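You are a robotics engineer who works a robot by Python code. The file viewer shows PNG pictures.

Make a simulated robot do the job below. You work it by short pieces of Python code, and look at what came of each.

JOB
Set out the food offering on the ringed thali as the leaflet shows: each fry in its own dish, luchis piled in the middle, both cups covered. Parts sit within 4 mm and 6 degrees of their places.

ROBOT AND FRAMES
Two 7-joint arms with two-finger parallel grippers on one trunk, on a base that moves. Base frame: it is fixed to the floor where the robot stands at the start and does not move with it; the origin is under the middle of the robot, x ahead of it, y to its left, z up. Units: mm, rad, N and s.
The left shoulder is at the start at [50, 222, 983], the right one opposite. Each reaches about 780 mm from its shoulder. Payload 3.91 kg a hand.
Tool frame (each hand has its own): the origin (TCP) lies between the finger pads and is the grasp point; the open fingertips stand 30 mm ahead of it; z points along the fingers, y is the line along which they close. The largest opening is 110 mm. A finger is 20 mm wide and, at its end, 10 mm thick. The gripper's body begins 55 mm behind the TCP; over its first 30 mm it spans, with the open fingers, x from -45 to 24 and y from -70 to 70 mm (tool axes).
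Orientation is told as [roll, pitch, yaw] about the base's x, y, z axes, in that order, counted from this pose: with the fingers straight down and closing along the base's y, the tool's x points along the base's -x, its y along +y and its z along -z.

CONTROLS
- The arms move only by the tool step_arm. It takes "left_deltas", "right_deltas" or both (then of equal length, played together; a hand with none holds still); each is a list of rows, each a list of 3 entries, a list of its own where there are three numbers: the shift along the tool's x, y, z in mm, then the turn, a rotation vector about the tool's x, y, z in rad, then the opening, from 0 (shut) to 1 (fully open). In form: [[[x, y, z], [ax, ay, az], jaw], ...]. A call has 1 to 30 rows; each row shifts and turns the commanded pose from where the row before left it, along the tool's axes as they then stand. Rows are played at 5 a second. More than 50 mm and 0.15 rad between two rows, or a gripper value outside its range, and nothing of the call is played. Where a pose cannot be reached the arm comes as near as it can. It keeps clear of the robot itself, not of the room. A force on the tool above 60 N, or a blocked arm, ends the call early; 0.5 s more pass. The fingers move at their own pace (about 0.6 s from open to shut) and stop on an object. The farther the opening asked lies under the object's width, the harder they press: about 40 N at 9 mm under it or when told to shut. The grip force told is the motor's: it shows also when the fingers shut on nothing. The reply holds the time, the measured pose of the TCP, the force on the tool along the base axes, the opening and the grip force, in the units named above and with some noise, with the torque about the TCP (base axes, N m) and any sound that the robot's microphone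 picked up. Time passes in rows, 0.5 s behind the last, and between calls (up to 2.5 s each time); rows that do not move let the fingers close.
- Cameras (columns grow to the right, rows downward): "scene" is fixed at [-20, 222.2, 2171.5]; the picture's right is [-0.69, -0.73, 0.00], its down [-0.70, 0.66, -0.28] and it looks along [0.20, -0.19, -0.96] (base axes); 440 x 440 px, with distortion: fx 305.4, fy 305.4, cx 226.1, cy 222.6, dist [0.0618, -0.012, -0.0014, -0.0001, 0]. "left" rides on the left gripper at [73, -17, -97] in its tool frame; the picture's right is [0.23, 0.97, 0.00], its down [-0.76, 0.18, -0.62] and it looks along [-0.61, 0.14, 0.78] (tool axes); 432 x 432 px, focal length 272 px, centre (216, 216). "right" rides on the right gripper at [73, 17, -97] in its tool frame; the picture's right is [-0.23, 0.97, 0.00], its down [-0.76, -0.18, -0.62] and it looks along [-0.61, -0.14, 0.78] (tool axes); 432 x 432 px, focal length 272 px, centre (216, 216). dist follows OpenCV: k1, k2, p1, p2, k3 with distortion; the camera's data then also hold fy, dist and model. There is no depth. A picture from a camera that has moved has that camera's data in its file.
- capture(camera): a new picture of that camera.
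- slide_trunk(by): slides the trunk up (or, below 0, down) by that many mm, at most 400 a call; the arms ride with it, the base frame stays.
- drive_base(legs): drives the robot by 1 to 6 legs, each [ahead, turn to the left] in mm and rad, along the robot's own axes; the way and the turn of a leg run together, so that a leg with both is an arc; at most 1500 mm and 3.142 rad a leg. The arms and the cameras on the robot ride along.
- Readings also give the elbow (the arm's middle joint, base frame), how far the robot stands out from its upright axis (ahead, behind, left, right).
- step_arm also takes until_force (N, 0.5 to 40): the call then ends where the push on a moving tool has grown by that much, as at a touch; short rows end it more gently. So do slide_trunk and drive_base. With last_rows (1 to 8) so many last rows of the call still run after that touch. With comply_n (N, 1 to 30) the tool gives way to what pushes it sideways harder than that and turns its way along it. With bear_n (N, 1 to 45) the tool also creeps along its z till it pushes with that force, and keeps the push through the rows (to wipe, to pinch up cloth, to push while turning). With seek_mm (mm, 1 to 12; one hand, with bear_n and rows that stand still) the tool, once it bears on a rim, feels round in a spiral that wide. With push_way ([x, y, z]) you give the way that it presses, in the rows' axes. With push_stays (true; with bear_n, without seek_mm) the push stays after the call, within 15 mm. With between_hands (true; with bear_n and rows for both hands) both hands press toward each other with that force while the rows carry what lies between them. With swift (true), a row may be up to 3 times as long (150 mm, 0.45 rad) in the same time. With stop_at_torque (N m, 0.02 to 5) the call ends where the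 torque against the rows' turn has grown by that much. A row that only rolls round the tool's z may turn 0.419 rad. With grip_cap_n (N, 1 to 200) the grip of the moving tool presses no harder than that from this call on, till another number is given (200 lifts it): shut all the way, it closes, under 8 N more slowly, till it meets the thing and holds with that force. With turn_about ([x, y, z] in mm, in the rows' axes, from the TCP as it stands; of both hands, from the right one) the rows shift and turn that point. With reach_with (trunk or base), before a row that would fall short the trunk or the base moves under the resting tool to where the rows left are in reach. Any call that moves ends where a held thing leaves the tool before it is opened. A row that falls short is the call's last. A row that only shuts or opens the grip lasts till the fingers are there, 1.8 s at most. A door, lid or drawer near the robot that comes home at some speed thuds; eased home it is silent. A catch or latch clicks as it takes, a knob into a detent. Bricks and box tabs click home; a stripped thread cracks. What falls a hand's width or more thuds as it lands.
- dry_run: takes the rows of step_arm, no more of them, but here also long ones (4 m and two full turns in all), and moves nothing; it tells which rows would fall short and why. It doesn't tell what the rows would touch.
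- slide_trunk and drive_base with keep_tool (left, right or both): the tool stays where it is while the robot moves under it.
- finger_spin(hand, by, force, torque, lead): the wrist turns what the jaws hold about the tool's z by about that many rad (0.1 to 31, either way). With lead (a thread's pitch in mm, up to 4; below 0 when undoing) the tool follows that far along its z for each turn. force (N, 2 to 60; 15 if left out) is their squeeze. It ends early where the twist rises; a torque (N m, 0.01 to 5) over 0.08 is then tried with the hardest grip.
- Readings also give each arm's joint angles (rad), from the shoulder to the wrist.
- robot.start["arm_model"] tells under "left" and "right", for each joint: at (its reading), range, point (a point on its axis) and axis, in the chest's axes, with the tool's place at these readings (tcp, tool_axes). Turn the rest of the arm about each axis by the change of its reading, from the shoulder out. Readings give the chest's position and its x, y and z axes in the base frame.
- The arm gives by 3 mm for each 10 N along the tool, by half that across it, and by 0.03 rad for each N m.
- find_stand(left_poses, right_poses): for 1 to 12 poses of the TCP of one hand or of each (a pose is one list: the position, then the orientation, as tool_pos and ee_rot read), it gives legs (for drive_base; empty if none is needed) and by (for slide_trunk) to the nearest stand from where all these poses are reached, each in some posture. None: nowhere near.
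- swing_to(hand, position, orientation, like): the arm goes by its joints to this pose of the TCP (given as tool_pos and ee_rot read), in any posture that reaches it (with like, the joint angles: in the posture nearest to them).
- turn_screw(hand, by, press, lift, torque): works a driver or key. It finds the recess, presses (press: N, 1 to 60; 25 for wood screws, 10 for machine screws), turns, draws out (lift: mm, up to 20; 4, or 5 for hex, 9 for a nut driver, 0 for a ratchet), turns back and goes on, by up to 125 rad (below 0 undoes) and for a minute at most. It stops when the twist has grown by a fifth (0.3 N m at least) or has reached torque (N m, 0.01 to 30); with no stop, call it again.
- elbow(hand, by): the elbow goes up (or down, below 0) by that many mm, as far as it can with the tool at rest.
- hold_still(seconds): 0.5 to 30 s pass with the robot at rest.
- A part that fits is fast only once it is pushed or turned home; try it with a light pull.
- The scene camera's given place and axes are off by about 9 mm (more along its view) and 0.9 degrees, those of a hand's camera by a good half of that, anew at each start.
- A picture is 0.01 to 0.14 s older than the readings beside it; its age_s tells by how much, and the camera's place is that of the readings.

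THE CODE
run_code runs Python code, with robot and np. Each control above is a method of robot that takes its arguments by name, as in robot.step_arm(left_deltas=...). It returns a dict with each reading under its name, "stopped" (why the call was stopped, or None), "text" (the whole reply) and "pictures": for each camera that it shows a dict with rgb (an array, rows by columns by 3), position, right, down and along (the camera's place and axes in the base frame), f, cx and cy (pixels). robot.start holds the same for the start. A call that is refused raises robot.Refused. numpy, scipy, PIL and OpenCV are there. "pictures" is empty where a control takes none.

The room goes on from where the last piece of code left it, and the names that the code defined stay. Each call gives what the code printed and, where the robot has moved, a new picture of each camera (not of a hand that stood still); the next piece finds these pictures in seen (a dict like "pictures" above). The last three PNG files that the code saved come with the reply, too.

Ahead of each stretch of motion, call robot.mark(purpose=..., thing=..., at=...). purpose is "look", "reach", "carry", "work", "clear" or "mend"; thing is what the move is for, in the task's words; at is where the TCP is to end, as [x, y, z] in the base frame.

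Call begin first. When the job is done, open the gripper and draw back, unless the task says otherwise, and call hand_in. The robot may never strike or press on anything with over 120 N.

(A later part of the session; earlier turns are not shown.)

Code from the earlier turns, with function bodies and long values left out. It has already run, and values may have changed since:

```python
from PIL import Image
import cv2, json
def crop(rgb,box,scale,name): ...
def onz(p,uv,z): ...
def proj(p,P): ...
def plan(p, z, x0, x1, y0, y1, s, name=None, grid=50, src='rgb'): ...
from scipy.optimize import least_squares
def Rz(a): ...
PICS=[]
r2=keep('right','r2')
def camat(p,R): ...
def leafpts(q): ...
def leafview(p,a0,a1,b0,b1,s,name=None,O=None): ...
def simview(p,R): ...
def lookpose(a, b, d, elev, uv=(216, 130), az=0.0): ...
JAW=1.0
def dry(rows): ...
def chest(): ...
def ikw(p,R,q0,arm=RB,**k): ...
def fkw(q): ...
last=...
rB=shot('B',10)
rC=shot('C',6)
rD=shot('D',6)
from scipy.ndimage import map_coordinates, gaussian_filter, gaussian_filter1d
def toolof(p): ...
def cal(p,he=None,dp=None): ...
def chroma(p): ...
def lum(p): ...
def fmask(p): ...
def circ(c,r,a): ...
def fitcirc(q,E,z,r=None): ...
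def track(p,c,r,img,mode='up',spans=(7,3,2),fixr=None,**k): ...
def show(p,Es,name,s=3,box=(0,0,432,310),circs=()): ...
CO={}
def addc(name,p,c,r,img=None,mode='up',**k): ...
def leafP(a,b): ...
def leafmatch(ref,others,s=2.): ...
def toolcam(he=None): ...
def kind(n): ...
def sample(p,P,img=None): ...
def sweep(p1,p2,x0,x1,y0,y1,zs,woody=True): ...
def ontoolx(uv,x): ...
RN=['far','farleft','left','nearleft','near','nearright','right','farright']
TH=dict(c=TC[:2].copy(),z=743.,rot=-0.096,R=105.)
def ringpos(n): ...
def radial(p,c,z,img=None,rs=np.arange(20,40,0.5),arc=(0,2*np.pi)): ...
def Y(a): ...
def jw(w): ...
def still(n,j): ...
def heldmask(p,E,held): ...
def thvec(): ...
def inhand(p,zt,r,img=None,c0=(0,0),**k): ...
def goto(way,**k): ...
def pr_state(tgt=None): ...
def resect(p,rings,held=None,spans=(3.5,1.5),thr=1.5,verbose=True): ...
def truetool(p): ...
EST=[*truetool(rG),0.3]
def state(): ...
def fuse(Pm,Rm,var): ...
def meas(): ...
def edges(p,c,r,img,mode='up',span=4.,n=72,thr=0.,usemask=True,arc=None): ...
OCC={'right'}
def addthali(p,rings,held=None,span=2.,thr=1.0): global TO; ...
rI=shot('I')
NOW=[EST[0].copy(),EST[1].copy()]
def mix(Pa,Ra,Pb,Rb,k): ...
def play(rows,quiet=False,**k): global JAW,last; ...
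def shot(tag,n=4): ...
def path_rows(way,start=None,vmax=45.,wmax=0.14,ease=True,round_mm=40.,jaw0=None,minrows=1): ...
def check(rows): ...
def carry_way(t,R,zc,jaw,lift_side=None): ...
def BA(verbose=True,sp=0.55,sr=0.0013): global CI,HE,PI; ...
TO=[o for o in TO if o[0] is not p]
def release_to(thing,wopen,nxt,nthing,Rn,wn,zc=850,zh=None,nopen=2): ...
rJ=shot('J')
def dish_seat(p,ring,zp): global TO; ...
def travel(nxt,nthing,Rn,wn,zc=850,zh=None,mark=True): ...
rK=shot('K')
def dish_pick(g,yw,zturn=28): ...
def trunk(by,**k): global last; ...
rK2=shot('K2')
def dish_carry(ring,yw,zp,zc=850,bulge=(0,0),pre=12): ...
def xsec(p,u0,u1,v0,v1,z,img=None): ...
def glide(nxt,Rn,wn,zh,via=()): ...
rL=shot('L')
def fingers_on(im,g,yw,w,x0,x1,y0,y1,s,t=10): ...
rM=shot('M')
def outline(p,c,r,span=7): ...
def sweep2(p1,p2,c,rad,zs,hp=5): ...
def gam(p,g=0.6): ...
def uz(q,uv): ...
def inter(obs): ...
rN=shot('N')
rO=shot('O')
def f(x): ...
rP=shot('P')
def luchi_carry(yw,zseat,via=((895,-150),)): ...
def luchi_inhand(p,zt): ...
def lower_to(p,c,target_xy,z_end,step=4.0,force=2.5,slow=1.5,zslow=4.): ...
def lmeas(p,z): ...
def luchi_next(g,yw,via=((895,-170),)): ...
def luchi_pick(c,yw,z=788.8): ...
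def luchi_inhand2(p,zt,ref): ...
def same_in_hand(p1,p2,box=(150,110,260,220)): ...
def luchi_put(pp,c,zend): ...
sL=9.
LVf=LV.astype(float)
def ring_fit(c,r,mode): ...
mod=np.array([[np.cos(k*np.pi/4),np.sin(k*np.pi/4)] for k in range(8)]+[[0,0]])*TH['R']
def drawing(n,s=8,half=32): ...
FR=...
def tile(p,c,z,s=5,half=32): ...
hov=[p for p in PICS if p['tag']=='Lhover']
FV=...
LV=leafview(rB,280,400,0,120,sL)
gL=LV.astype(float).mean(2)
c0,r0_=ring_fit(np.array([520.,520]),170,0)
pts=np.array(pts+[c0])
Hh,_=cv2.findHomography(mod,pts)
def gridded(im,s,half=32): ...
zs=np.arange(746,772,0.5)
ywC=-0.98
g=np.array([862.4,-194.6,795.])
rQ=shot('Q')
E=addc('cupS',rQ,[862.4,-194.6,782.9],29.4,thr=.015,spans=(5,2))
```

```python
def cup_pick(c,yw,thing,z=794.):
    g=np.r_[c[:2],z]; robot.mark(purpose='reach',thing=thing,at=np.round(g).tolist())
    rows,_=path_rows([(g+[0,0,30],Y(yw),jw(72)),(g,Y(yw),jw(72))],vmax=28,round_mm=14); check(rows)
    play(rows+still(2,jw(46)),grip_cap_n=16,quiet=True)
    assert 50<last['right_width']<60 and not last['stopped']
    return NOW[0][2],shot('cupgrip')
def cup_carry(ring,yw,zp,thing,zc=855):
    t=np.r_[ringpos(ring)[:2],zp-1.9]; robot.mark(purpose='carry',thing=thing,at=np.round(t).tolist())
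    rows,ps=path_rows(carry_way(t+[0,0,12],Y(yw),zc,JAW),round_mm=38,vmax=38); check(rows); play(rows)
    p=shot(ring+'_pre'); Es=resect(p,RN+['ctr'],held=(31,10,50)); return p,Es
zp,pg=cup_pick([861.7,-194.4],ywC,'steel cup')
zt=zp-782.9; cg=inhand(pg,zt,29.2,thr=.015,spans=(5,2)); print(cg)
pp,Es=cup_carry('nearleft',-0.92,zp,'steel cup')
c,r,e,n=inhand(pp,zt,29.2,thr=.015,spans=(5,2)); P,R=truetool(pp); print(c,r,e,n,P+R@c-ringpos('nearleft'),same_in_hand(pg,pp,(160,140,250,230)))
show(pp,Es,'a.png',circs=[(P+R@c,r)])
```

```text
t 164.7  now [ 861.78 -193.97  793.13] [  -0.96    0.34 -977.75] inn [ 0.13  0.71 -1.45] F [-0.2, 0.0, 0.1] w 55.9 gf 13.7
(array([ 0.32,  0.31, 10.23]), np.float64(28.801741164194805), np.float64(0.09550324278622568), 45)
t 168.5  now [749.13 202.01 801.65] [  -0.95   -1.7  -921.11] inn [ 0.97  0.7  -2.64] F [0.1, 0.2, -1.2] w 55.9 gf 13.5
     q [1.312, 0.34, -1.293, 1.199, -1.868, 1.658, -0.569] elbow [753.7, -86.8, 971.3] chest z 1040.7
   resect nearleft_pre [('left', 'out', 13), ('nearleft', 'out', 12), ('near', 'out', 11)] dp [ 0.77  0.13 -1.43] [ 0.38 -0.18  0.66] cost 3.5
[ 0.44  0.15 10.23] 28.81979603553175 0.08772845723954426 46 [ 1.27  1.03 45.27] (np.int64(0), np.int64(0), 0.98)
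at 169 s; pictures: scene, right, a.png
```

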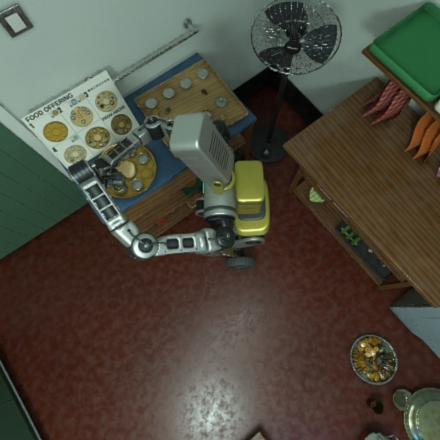

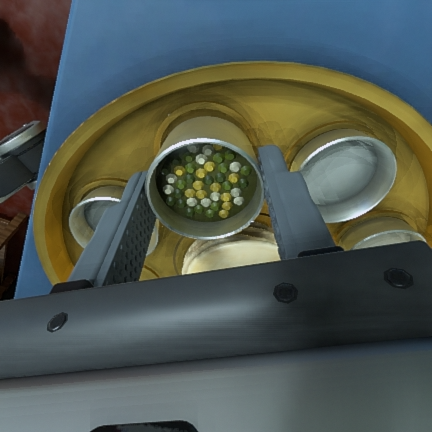

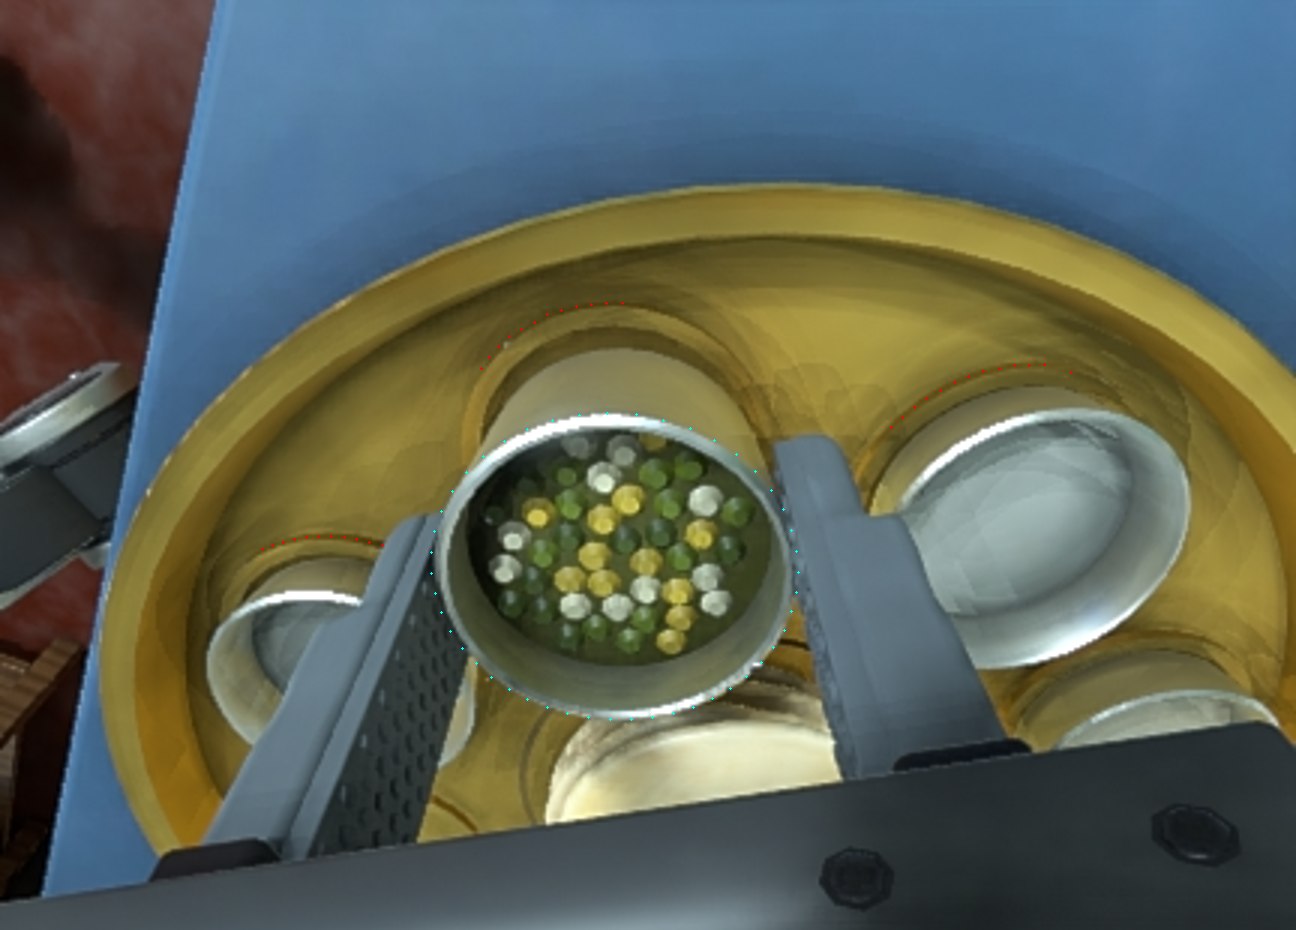

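```python
def multifit(obs,x0,bias=0.45):
    def f(x):
        r=[]
        for p,E in obs:
            q=cal(p); px=np.linalg.norm(x[:3]-q['position'])/272
            r.append(((np.linalg.norm(onz(q,E,x[2])[:,:2]-x[:2],axis=1)-x[3])/px-bias)/np.sqrt(len(E)/40))
        return np.concatenate(r)
    return least_squares(f,x0,loss='soft_l1',f_scale=0.5).x
Eg=track(pg,[861.7,-194.4,782.9],29,chroma(pg),thr=.015,spans=(4,2))[0]
o=CO['cupS']; print([p['tag'] for p,_ in o])
print(multifit(o,[862,-194,783,29]),multifit(o+[(pg,Eg)],[862,-194,783,29]),multifit([o[-1],(pg,Eg)],[862,-194,783,29]))
for z in(9,10.2,12,14): print(z,inhand(pp,z,29.2,thr=.015,spans=(5,2)))
tc=toolcam(); zb=zp-745.3
for rb in (25,26,27): print(rb,proj(tc,circ([0.4,0,zb],rb,np.linspace(-.6,.6,13)))[:,1].min())
crop(pp['rgb'],(150,90,270,160),10,'a.png')
pd=[p for p in PICS if p['tag']=='left_pre'][0]
crop(pd['rgb'],(150,90,270,160),10,'b.png')
for rb in (25,26,27): print('dish',rb,proj(tc,circ([-1.0,0,780.4-745.3],rb,np.linspace(-.6,.6,13)))[:,1].min())
```

```text
['C', 'r2', 'Q']
[ 862.05 -194.71  782.15   28.84] [ 862.18 -195.02  780.9    29.11] [ 862.08 -194.94  780.95   29.11]
9 (array([1.24, 0.4 , 9.  ]), np.float64(28.48547000977452), np.float64(0.09498234050295551), 46)
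10.2 (array([ 0.46,  0.16, 10.2 ]), np.float64(28.80913362386345), np.float64(0.08914835825594558), 46)
12 (array([-0.72, -0.21, 12.  ]), np.float64(29.294343129781893), np.float64(0.0993896512180541), 46)
14 (array([-2.03, -0.63, 14.  ]), np.float64(29.83744977970513), np.float64(0.0976414777750172), 45)
25 115.85003318948549
26 113.92095243286496
27 111.97487338687284
dish 25 127.36526629203269
dish 26 125.35864842427614
dish 27 123.33313814747241
at 169 s; pictures: a.png, b.png
```

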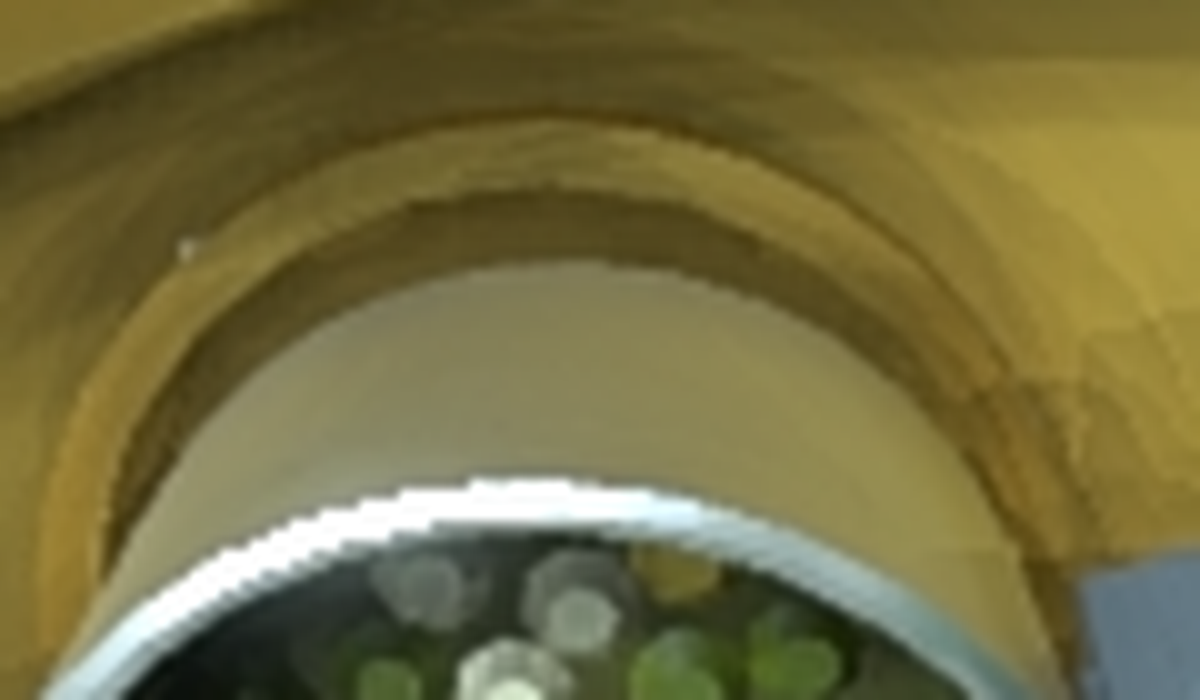

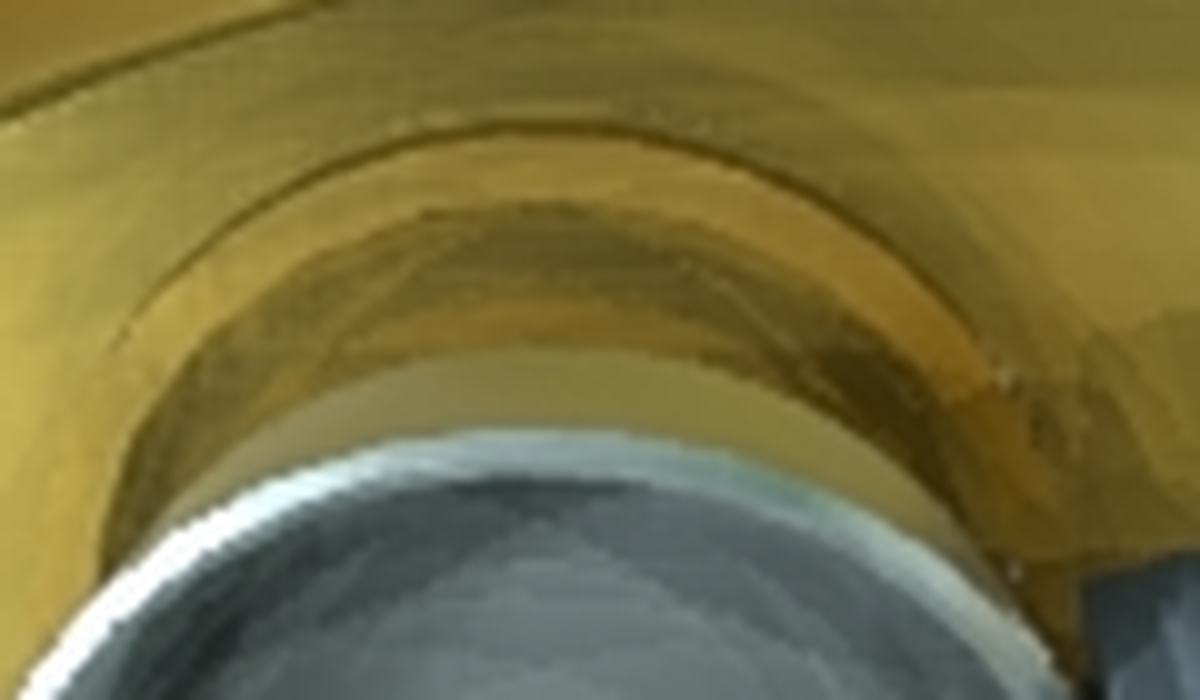

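```python
c=np.array([-0.8,-0.25,12.1])
lower_to(pp,c,ringpos('nearleft')[:2],zp-3.0,force=3.5)
p=shot('cupS_seat'); resect(p,RN+['ctr'],held=(31,10,50)); c2,r,e,n=inhand(p,12.1,29.2,thr=.015,spans=(5,2)); P,R=truetool(p); print(P,c2,r,P+R@c2-ringpos('nearleft'))
```

```text
off [ 1.7 -0.2]
t 169.8  now [747.49 202.05 792.83] [  -1.02   -1.98 -920.9 ] inn [0.66 0.15 0.54] F [-0.5, 0.6, 0.5] w 55.9 gf 13.1
   resect cupS_seat [('left', 'out', 15), ('near', 'out', 9), ('ctr', 'c', 8)] dp [0.28 0.16 0.  ] [ 0.27 -0.86  0.08] cost 2.2
[747.86 202.24 792.85] [-0.86 -0.3  12.1 ] 29.35669656296785 [-0.39 -0.23 36.05]
at 170 s; pictures: scene, right
```

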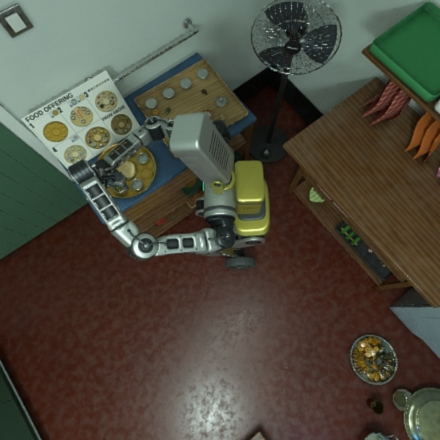

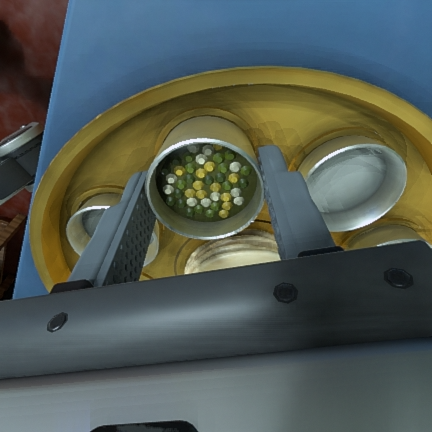

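```python
play([[[0,0,1.1],[0,0,0],JAW]]*2+still(1,JAW),until_force=3,quiet=True)
OCC.add('nearleft')
ywT=-2.25; g=np.array([762,-377,794.])
release_to('steel cup',68,g,'clay cup',Y(ywT),72,zc=856,zh=856)
rR=shot('R')
def clay(p): f=p['rgbf']; return (f[...,0]-f[...,1])/(f[...,0]+f[...,1]+30)
E=addc('cupT',rR,[762,-377,781],29.4,img=clay(rR),mode='down',thr=.012,spans=(8,4,2))
show(rR,[E],'a.png')
```

```text
t 170.8 STOPPED: stopped in row 3 (right hand): the force on the tool changed by as much as was asked; the commanded pose now lies on the row's line, as far along as the tool got now [747.79 202.12 793.08] [  -1.7    -2.47 -921.38] inn [0.54 0.12 2.63] F [-0.3, -0.6, 0.8] w 55.9 gf 13.4
    ["stopped in row 3 (right hand): the force on the tool changed by as much as was asked; the commanded pose now lies on the row's line, as far along as the tool got"]
t 171.5  now [747.79 202.08 793.02] [  -1.75   -2.51 -922.01] inn [-0.01 -0.06 -0.09] F [0.6, -0.5, 0.9] w 68.1 gf 0.0
t 175.6  now [ 762.37 -376.59  855.96] [    0.09    -1.24 -2247.76] inn [ 0.62  0.69 -0.06] F [0.3, 0.3, -0.4] w 72.1 gf 0.1
     q [1.23, 2.436, -1.466, 2.238, -1.438, 1.321, -0.26] elbow [528.7, -523.5, 1112.7] chest z 1041.1
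cupT R 67 [ 758.21 -378.88  781.  ] r 29.83 e 0.17
at 176 s; pictures: scene, right, a.png
```

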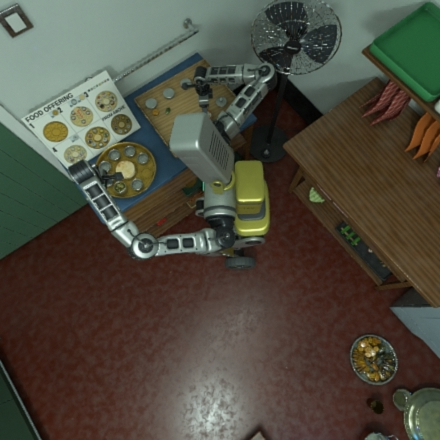

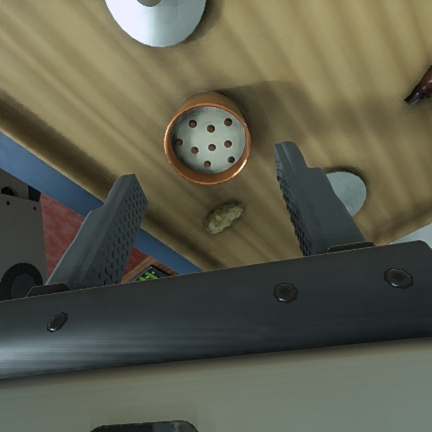

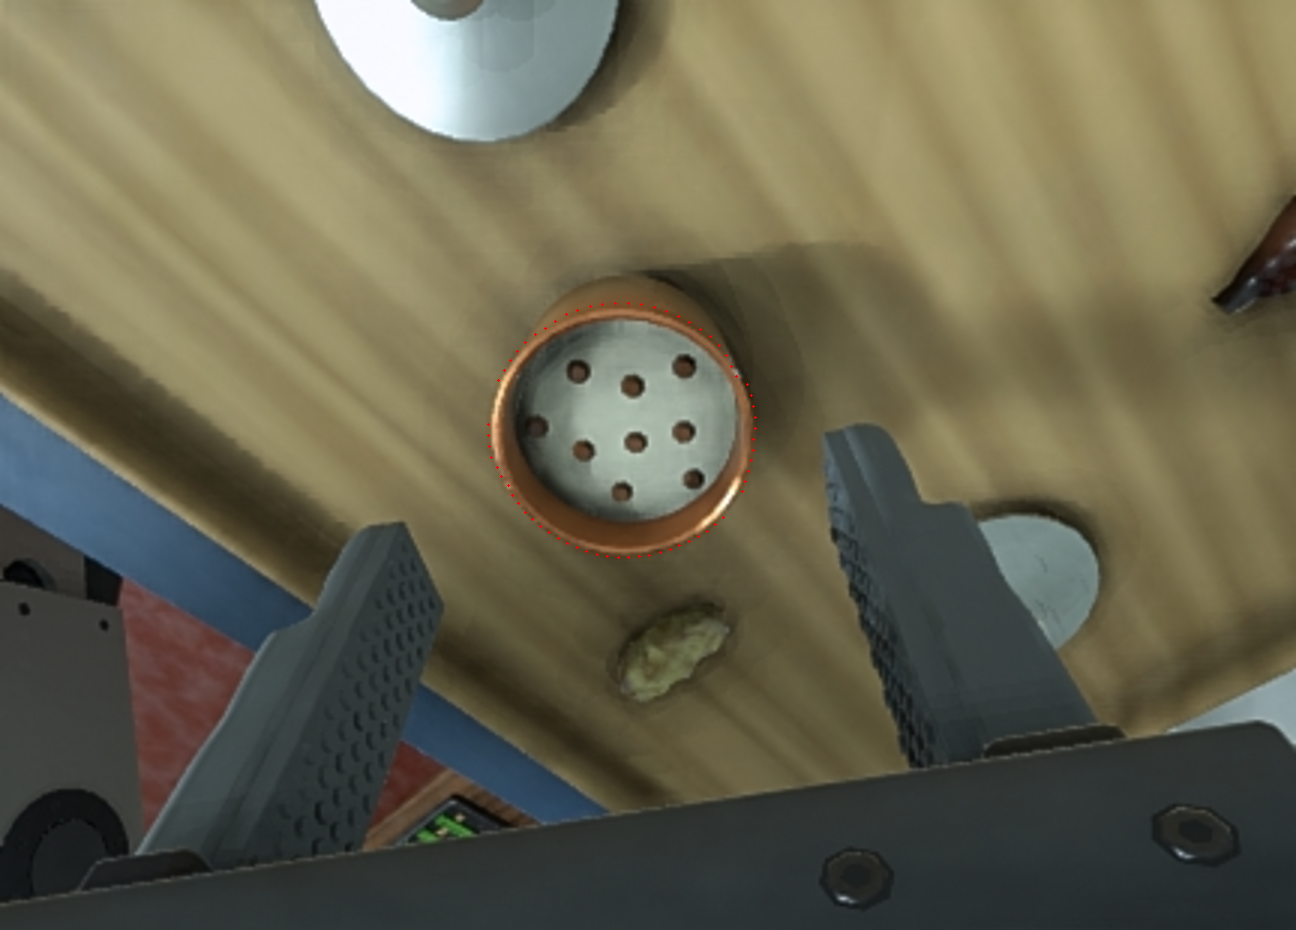

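```python
E2=addc('cupT',rL,[759,-378,781],29.4,img=clay(rL),mode='down',thr=.012,spans=(6,3,2))
x=multifit(CO['cupT'],[759,-378,781,29.3]); print(x)
zp,pg=cup_pick(x[:2],ywT,'clay cup'); zcmd=EST[0][2]
zt=zp-x[2]
for z in(zt-1.5,zt,zt+1.5): print(inhand(pg,z,29.4,img=clay(pg),mode='down',thr=.012,spans=(5,2)))
pp,Es=cup_carry('nearright',-2.4,zp,'clay cup')
c,r,e,n=inhand(pg,zt,29.4,img=clay(pg),mode='down',thr=.012,spans=(5,2)); P,R=truetool(pp); print(c,r,e,n,P+R@c-ringpos('nearright'),same_in_hand(pg,pp,(160,140,250,230)))
show(pp,Es,'a.png',circs=[(P+R@c,r)]); crop(pp['rgb'],(150,90,270,160),10,'b.png')
for rb in (25,26,27): print(rb,proj(tc,circ([c[0],0,zp-745.3],rb,np.linspace(-.6,.6,13)))[:,1].min())
```

```text
cupT L 42 [ 759.44 -378.67  781.  ] r 28.98 e 0.17
[ 759.23 -379.01  782.35   28.7 ]
t 178.3  now [ 758.9  -379.04  793.68] [   -0.26    -1.77 -2251.38] inn [-0.56 -0.05 -0.53] F [0.1, -0.1, -0.2] w 56.2 gf 14.6
(array([0.6 , 1.32, 9.83]), np.float64(28.289083306424757), np.float64(0.25312296879456575), 36)
(array([-0.47,  0.87, 11.33]), np.float64(28.648176386175745), np.float64(0.23661279302641347), 35)
(array([-0.6 , -0.08, 12.83]), np.float64(29.747056351071436), np.float64(0.34484724451372273), 37)
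t 182.3  now [733.8   57.2  803.59] [   -0.82    -0.95 -2398.32] inn [ 0.38  0.92 -0.31] F [0.1, -0.4, -0.2] w 56.2 gf 15.2
     q [1.208, 0.824, -1.265, 1.89, -1.791, 1.677, 1.11] elbow [796.6, -224.5, 968.4] chest z 1038.8
   resect nearright_pre [('near', 'out', 18), ('nearright', 'out', 13), ('right', 'out', 19)] dp [ 0.03 -0.17  0.58] [-0.03  0.03  1.25] cost 13.0
[-0.47  0.87 11.33] 28.648176386175745 0.23661279302641347 35 [ 0.53 -0.65 48.15] (np.int64(0), np.int64(0), 0.92)
25 117.1137953087773
26 115.20308882177352
27 113.27565874941881
at 182 s; pictures: scene, right, a.png, b.png
```

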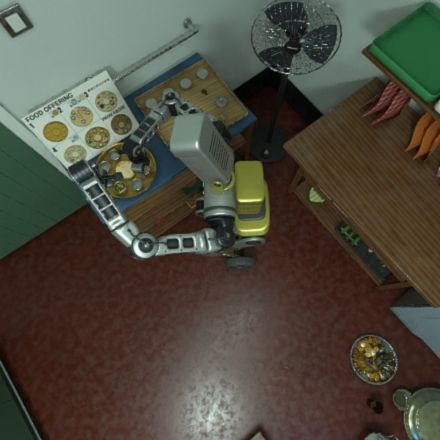

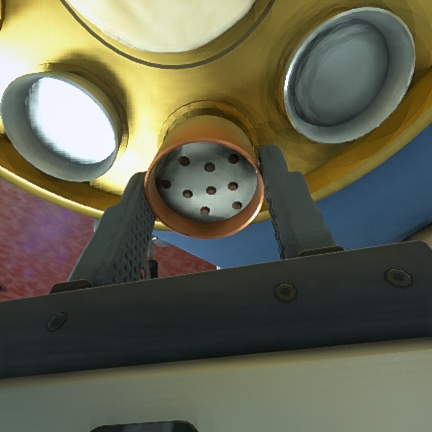

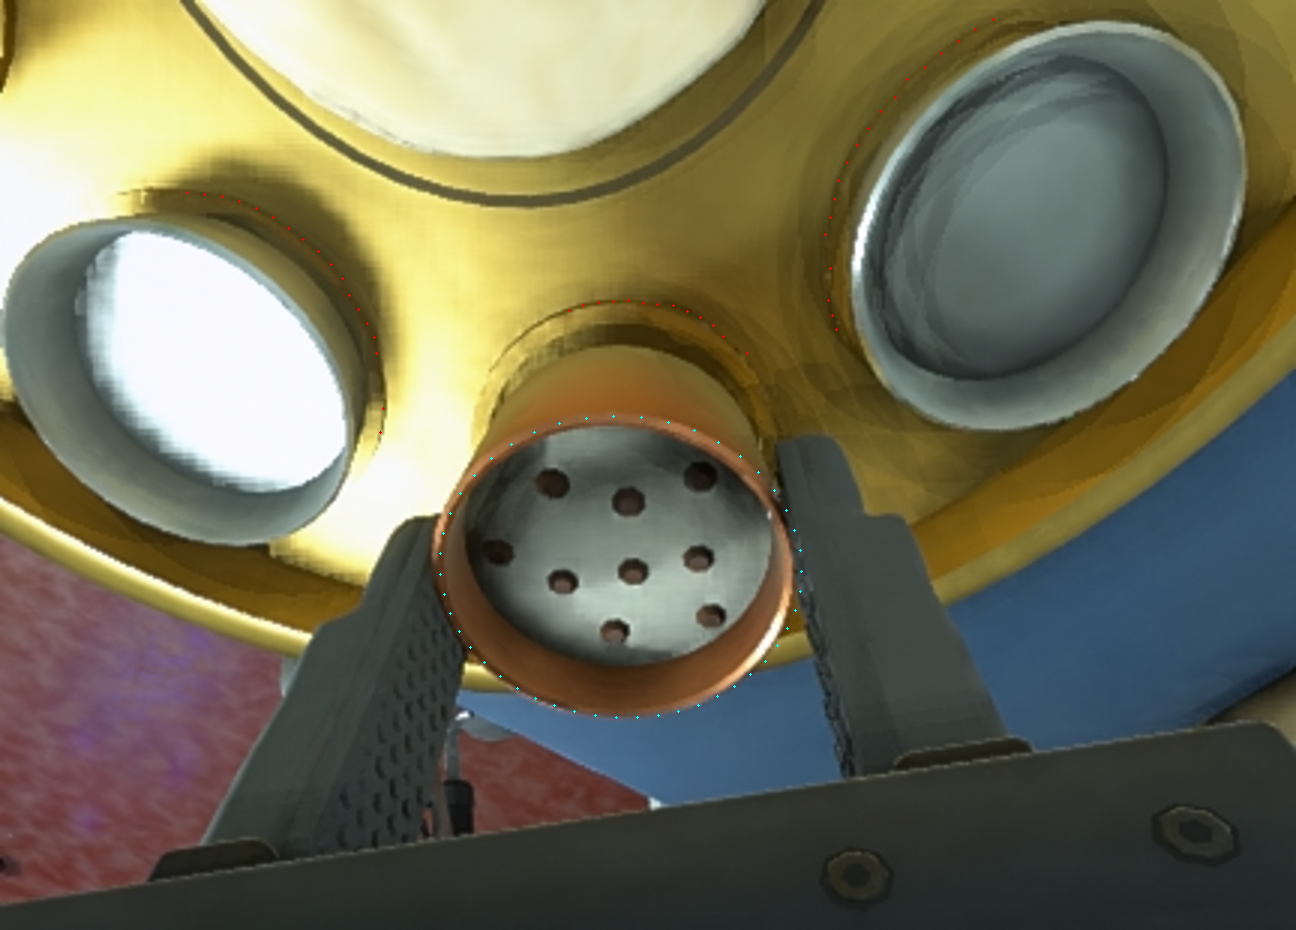

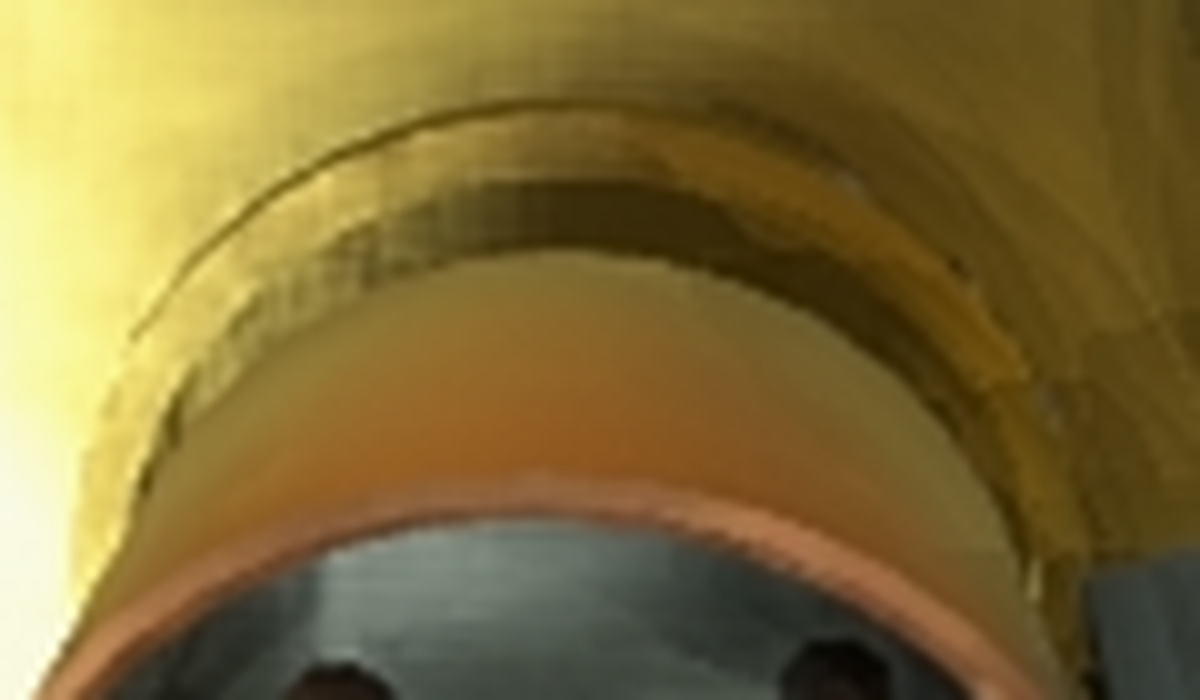

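```python
c=np.array([-0.45,-0.25,12.6])
lower_to(pp,c,ringpos('nearright')[:2],zp-3.0,force=3.0)
p=shot('cupT_seat'); Es=resect(p,RN+['ctr'],held=(31,10,50)); P,R=truetool(p); print(P,P+R@c-ringpos('nearright'),same_in_hand(pp,p,(160,140,250,230)))
for n in('near','right'): addc(n+'dish',p,ringpos(n)+[0,0,17.3],29.6,thr=.015,spans=(4,2)); print('    ring',ringpos(n))
show(p,Es,'a.png')
```

```text
off [-0.22  0.18]
t 183.9 STOPPED: stopped in row 6 (right hand): the force on the tool changed by as much as was asked; the commanded pose now lies on the row's line, as far along as the tool got now [733.13  55.99 792.22] [   -0.69    -2.68 -2395.81] inn [-0.75 -0.71  2.01] F [0.5, 0.4, -1.3] w 56.2 gf 14.9
    ["stopped in row 6 (right hand): the force on the tool changed by as much as was asked; the commanded pose now lies on the row's line, as far along as the tool got"]
   resect cupT_seat [('near', 'out', 19), ('right', 'out', 20)] dp [ 0.13 -0.17  0.34] [0.11 0.11 5.16] cost 8.4
[733.45  55.49 792.56] [-0.66 -1.3  35.27] (np.int64(0), np.int64(0), 1.0)
neardish cupT_seat 49 [710.9  131.96 761.99] r 29.63 e 0.20
    ring [711.04 132.22 744.69]
rightdish cupT_seat 56 [803.53  19.68 761.99] r 29.40 e 0.12
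    ring [802.94  19.14 744.69]
at 184 s; pictures: scene, right, a.png
```

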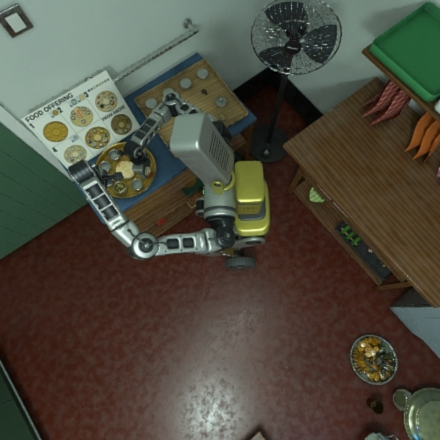

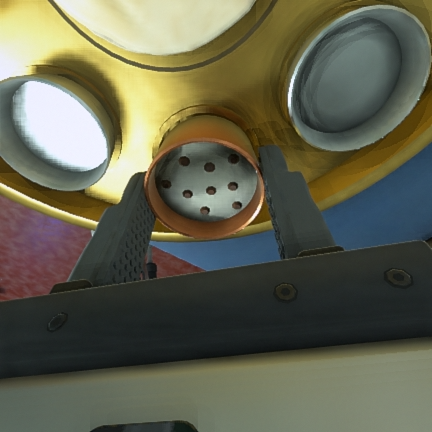

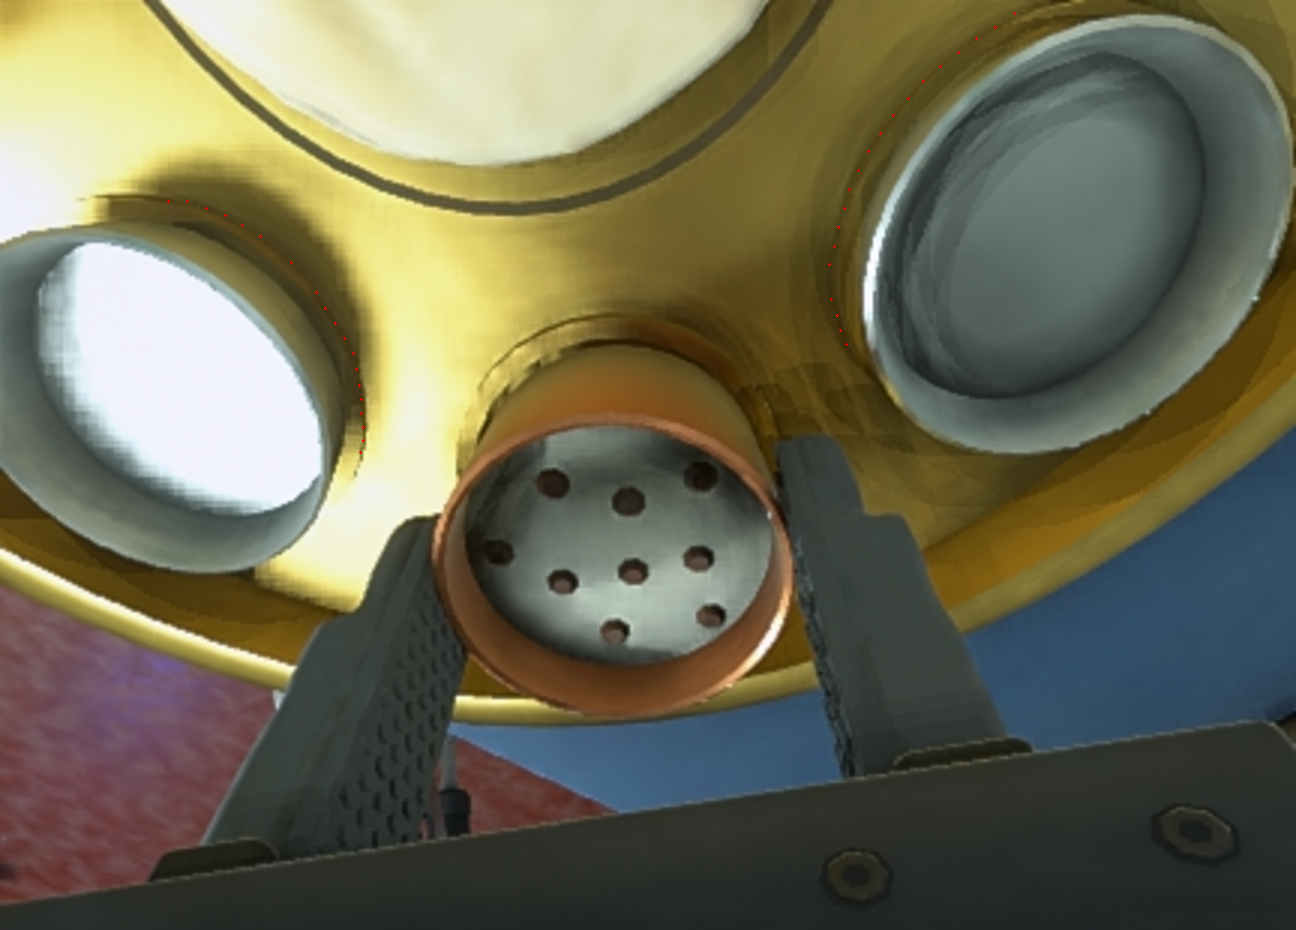

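```python
OCC.add('nearright')
def addthali(p,rings,held=None,span=2.,thr=1.0):
    global TO
    TO=[o for o in TO if o[0] is not p]; Es=[]; q=cal(p); im=np.log(lum(p)+10)*110
    occ=p.setdefault('occ',set(OCC)); a_=np.linspace(0,6.283,30); hulls=[]
    for n in occ:
        c=ringpos(n); r,hh=(30.,18) if n not in('ctr','nearleft','nearright') else ((48.,27) if n=='ctr' else (30.5,40))
        P=np.vstack([circ(c+[0,0,z],r-(4 if z==3 and n!='ctr' else 0),a_) for z in(3,hh)])
        if ((P-q['position'])@q['along']).min()>15: hulls.append(cv2.convexHull(proj(q,P).astype(np.float32)))
    for n in rings:
        c=ringpos(n); d=c-q['position']; a0=np.arctan2(d[1],d[0])
        if n=='ctr': todo=[('c',TH['rc'],None,0)]
        else: todo=[('in',TH['rin'],(a0-1.2,a0+1.2),TH['h']),('out',TH['rout'],(a0+np.pi-1.0,a0+np.pi+1.0),TH['h'])][n in occ:]
        for k,r,arc,dz in todo:
            E=heldmask(p,edges(p,c+[0,0,dz],r,im,'ridge',span if n!='ctr' else span+1,n=72 if n=='ctr' else 24,thr=thr,arc=arc),held)
            E=np.array([e for e in E if all(cv2.pointPolygonTest(h,(float(e[0]),float(e[1])),True)<-2.5 for h in hulls)]).reshape(-1,2)
            if len(E)>=6: TO.append((p,n,k,E)); Es.append(E)
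    return Es
ywS=-2.1; g=np.array([767.5,-222,785.])
release_to('clay cup',68,g,'sweet',Y(ywS),52,zc=850,zh=836)
rS=shot('S')
Image.fromarray(np.vstack([np.hstack([tile(p,[767.5,-222],z,7,25) for p in(rC,rQ,rK2,rS)]) for z in(760,766)])).save('a.png')
```

```text
t 184.7  now [733.13  55.99 792.22] [   -0.71    -2.71 -2396.41] inn [-0. -0.  0.] F [-0.3, -0.4, 1.1] w 68.1 gf 0.0
t 187.3  now [ 766.76 -222.52  835.8 ] [    0.06     3.22 -2102.81] inn [-1.24 -0.87 -0.33] F [-0.1, 0.1, 0.4] w 52.9 gf 0.0
     q [1.129, 1.944, -1.288, 2.358, -1.553, 1.361, 0.236] elbow [664.5, -486.9, 1084.5] chest z 1038.8
at 187 s; pictures: scene, right, a.png
```

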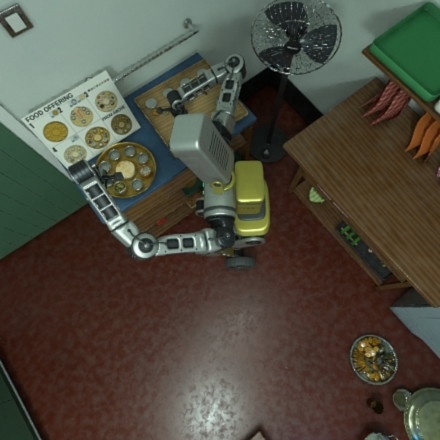

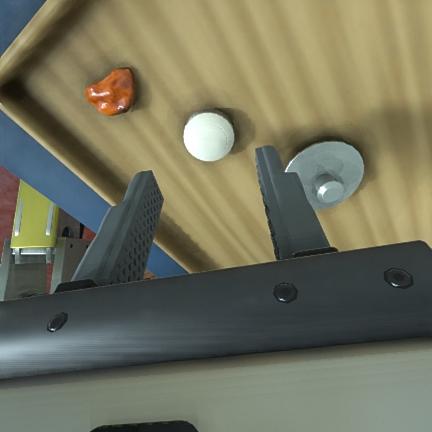

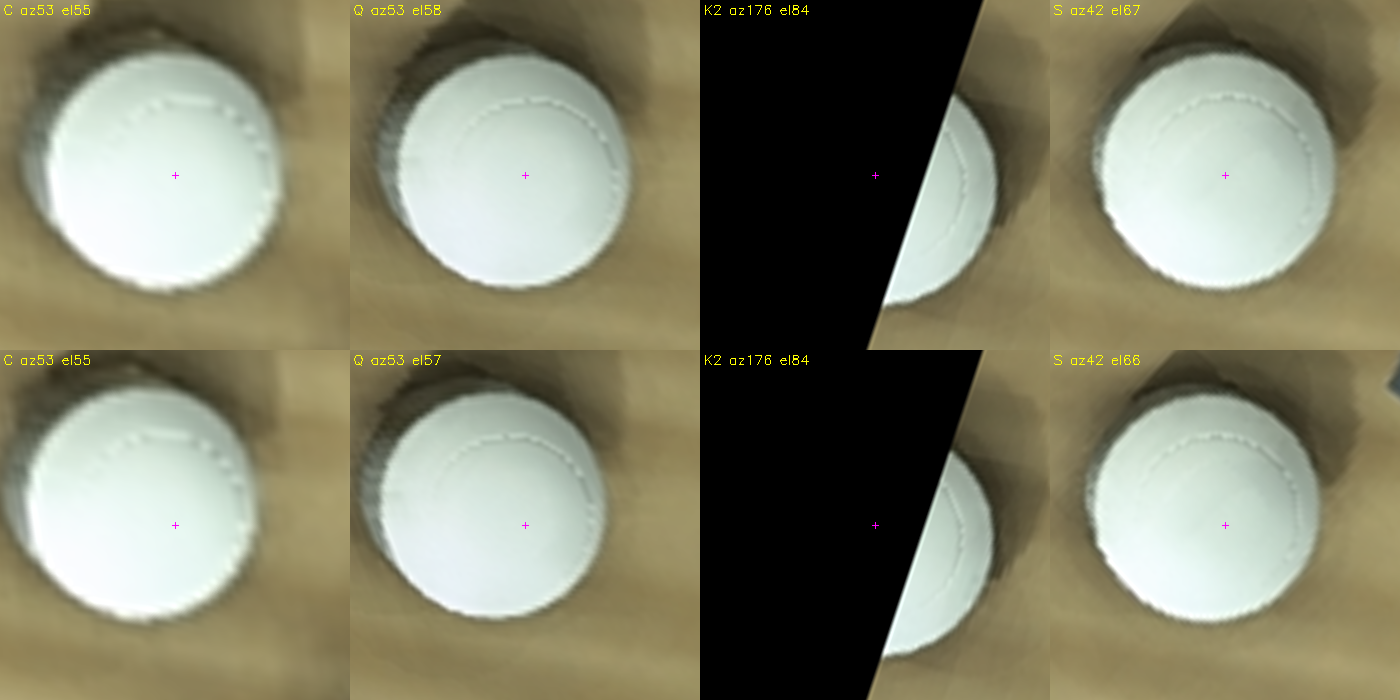

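```python
o=[]
for p in(rC,rQ,rK2,rK,rS):
    E,c,r,e=track(p,[768,-221,759],16.8,lum(p),'down',spans=(3,2),thr=4); print(p['tag'],len(E),c,r,e); o.append((p,E))
print(multifit(o,[767,-222,757,17],bias=0))
# side wall: lower edge in the oblique views
a=Image.fromarray(gam(rQ,0.6)).crop((35,75,115,150)).resize((720,675),Image.LANCZOS); b=Image.fromarray(gam(rS,0.6)).crop((170,95,250,170)).resize((720,675),Image.LANCZOS)
a=np.array(a);b=np.array(b)
x=multifit(o,[767,-222,757,17],bias=0)
for im,p,org in((a,rQ,(35,75)),(b,rS,(170,95))):
    for z,col in((745.3,(255,0,0)),(x[2],(0,0,255))):
        for u,v in proj(cal(p),circ([x[0],x[1],z],x[3],np.linspace(0,6.283,60))): cv2.circle(im,(int((u+.5-org[0])*9),int((v+.5-org[1])*9)),1,col,-1)
Image.fromarray(np.hstack([a,b])).save('a.png')
```

```text
C 72 [ 767.73 -220.99  759.  ] 16.859531210373532 0.1190959856345426
Q 72 [ 767.6  -220.89  759.  ] 16.669818217298815 0.07645399654443352
K2 26 [ 766.05 -222.26  759.  ] 17.114221185643693 0.041497867251829135
K 27 [ 766.19 -222.01  759.  ] 17.05293956845879 0.027134974443203674
S 72 [ 767.76 -221.36  759.  ] 16.786867111360596 0.06791712910542458
[ 766.49 -222.46  755.69   17.08]
at 187 s; pictures: a.png
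```

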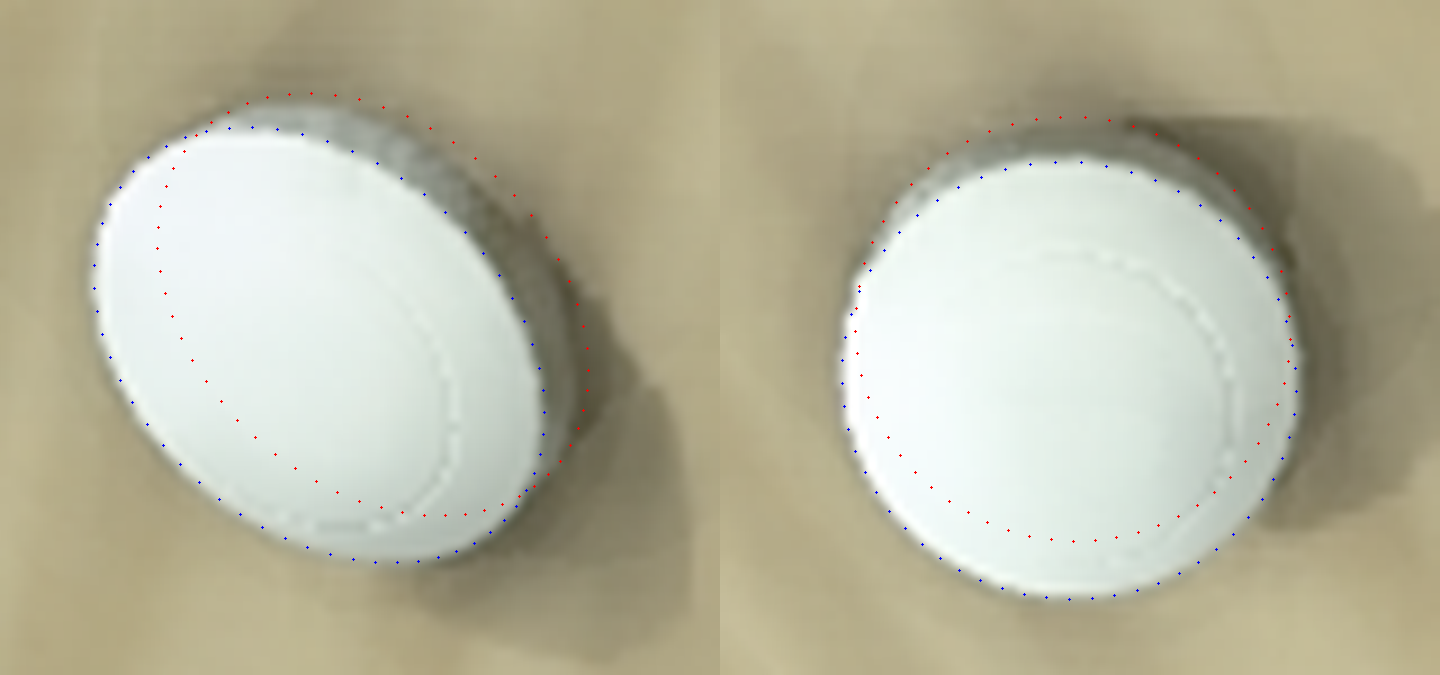

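```python
def small_pick(g,yw,wopen,wclose,thing,cap=8,zturn=24):
    g=np.array(g,float); robot.mark(purpose='reach',thing=thing,at=np.round(g).tolist())
    rows,_=path_rows([(g+[0,0,zturn],Y(yw),jw(wopen)),(g,Y(yw),jw(wopen))],vmax=22,round_mm=12); check(rows); play(rows,quiet=True)
    p1=shot(thing+'_open')
    play(still(2,jw(wclose)),grip_cap_n=cap,quiet=True)
    p2=shot(thing+'_grip'); return p1,p2
def small_carry(t,yw,thing,zc=846,pre=12,via=()):
    t=np.array(t,float); robot.mark(purpose='carry',thing=thing,at=np.round(t).tolist())
    w=carry_way(t+[0,0,pre],Y(yw),zc,JAW); w=w[:1]+[(np.r_[v,zc],mix(w[0][0],w[0][1],w[0][0],Y(yw),k)[1],JAW) for v,k in via]+w[1:]
    rows,ps=path_rows(w,round_mm=34,vmax=42); check(rows); play(rows)
    p=shot(thing+'_pre'); Es=resect(p,RN+['ctr'],held=(24,12,38)); return p,Es
p1,pg=small_pick([766.5,-222.4,781.3],ywS,46,22,'sweet')
zp=NOW[0][2]; zt=zp-755.7
cs_=inhand(pg,zt,17,img=lum(pg),mode='down',spans=(4,2),thr=4); print(cs_)
assert 30<last['right_width']<36
pp,Es=small_carry([710.9,132.0,792.5],ywS,'sweet')
c,r,e,n=inhand(pp,zt,17,img=lum(pp),mode='down',spans=(4,2),thr=4); print(c,r,e,n)
E=addc('neardish',pp,ringpos('near')+[0,0,16.5],29.6,thr=.015,spans=(4,2)); P,R=truetool(pp); print(P+R@cs_[0])
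show(pp,Es+[E],'a.png',circs=[(P+R@cs_[0],17)])
```

```text
t 188.7  now [ 765.79 -222.15  781.07] [   -0.53     2.31 -2103.83] inn [-1.18  0.42 -0.38] F [-0.2, 0.2, -0.1] w 45.8 gf 0.1
t 190.3  now [ 765.68 -222.1   781.  ] [   -0.55     2.71 -2104.51] inn [-0.88  0.32 -0.34] F [-0.3, 0.1, -0.1] w 33.1 gf 6.6
(array([-0.29, -0.59, 25.3 ]), np.float64(17.163173870295015), np.float64(0.12489881106074208), 33)
t 193.4  now [711.43 131.56 803.39] [    0.45    -1.3  -2099.05] inn [ 0.89 -0.73 -1.85] F [0.0, 0.2, -0.1] w 33.1 gf 6.7
     q [1.239, 0.559, -1.274, 1.655, -1.84, 1.709, 0.829] elbow [777.1, -148.3, 956.8] chest z 1038.7
   resect sweet_pre [('near', 'out', 19), ('nearright', 'out', 7), ('right', 'out', 18), ('ctr', 'c', 17)] dp [0.51 0.16 0.27] [ 0.01 -0.7  -1.88] cost 6.8
[-0.31 -0.84 25.3 ] 17.117947570476904 0.16420826754503004 38
neardish sweet_pre 42 [711.75 131.3  761.19] r 29.63 e 0.10
[711.26 131.83 778.32]
at 193 s; pictures: scene, right, a.png
```

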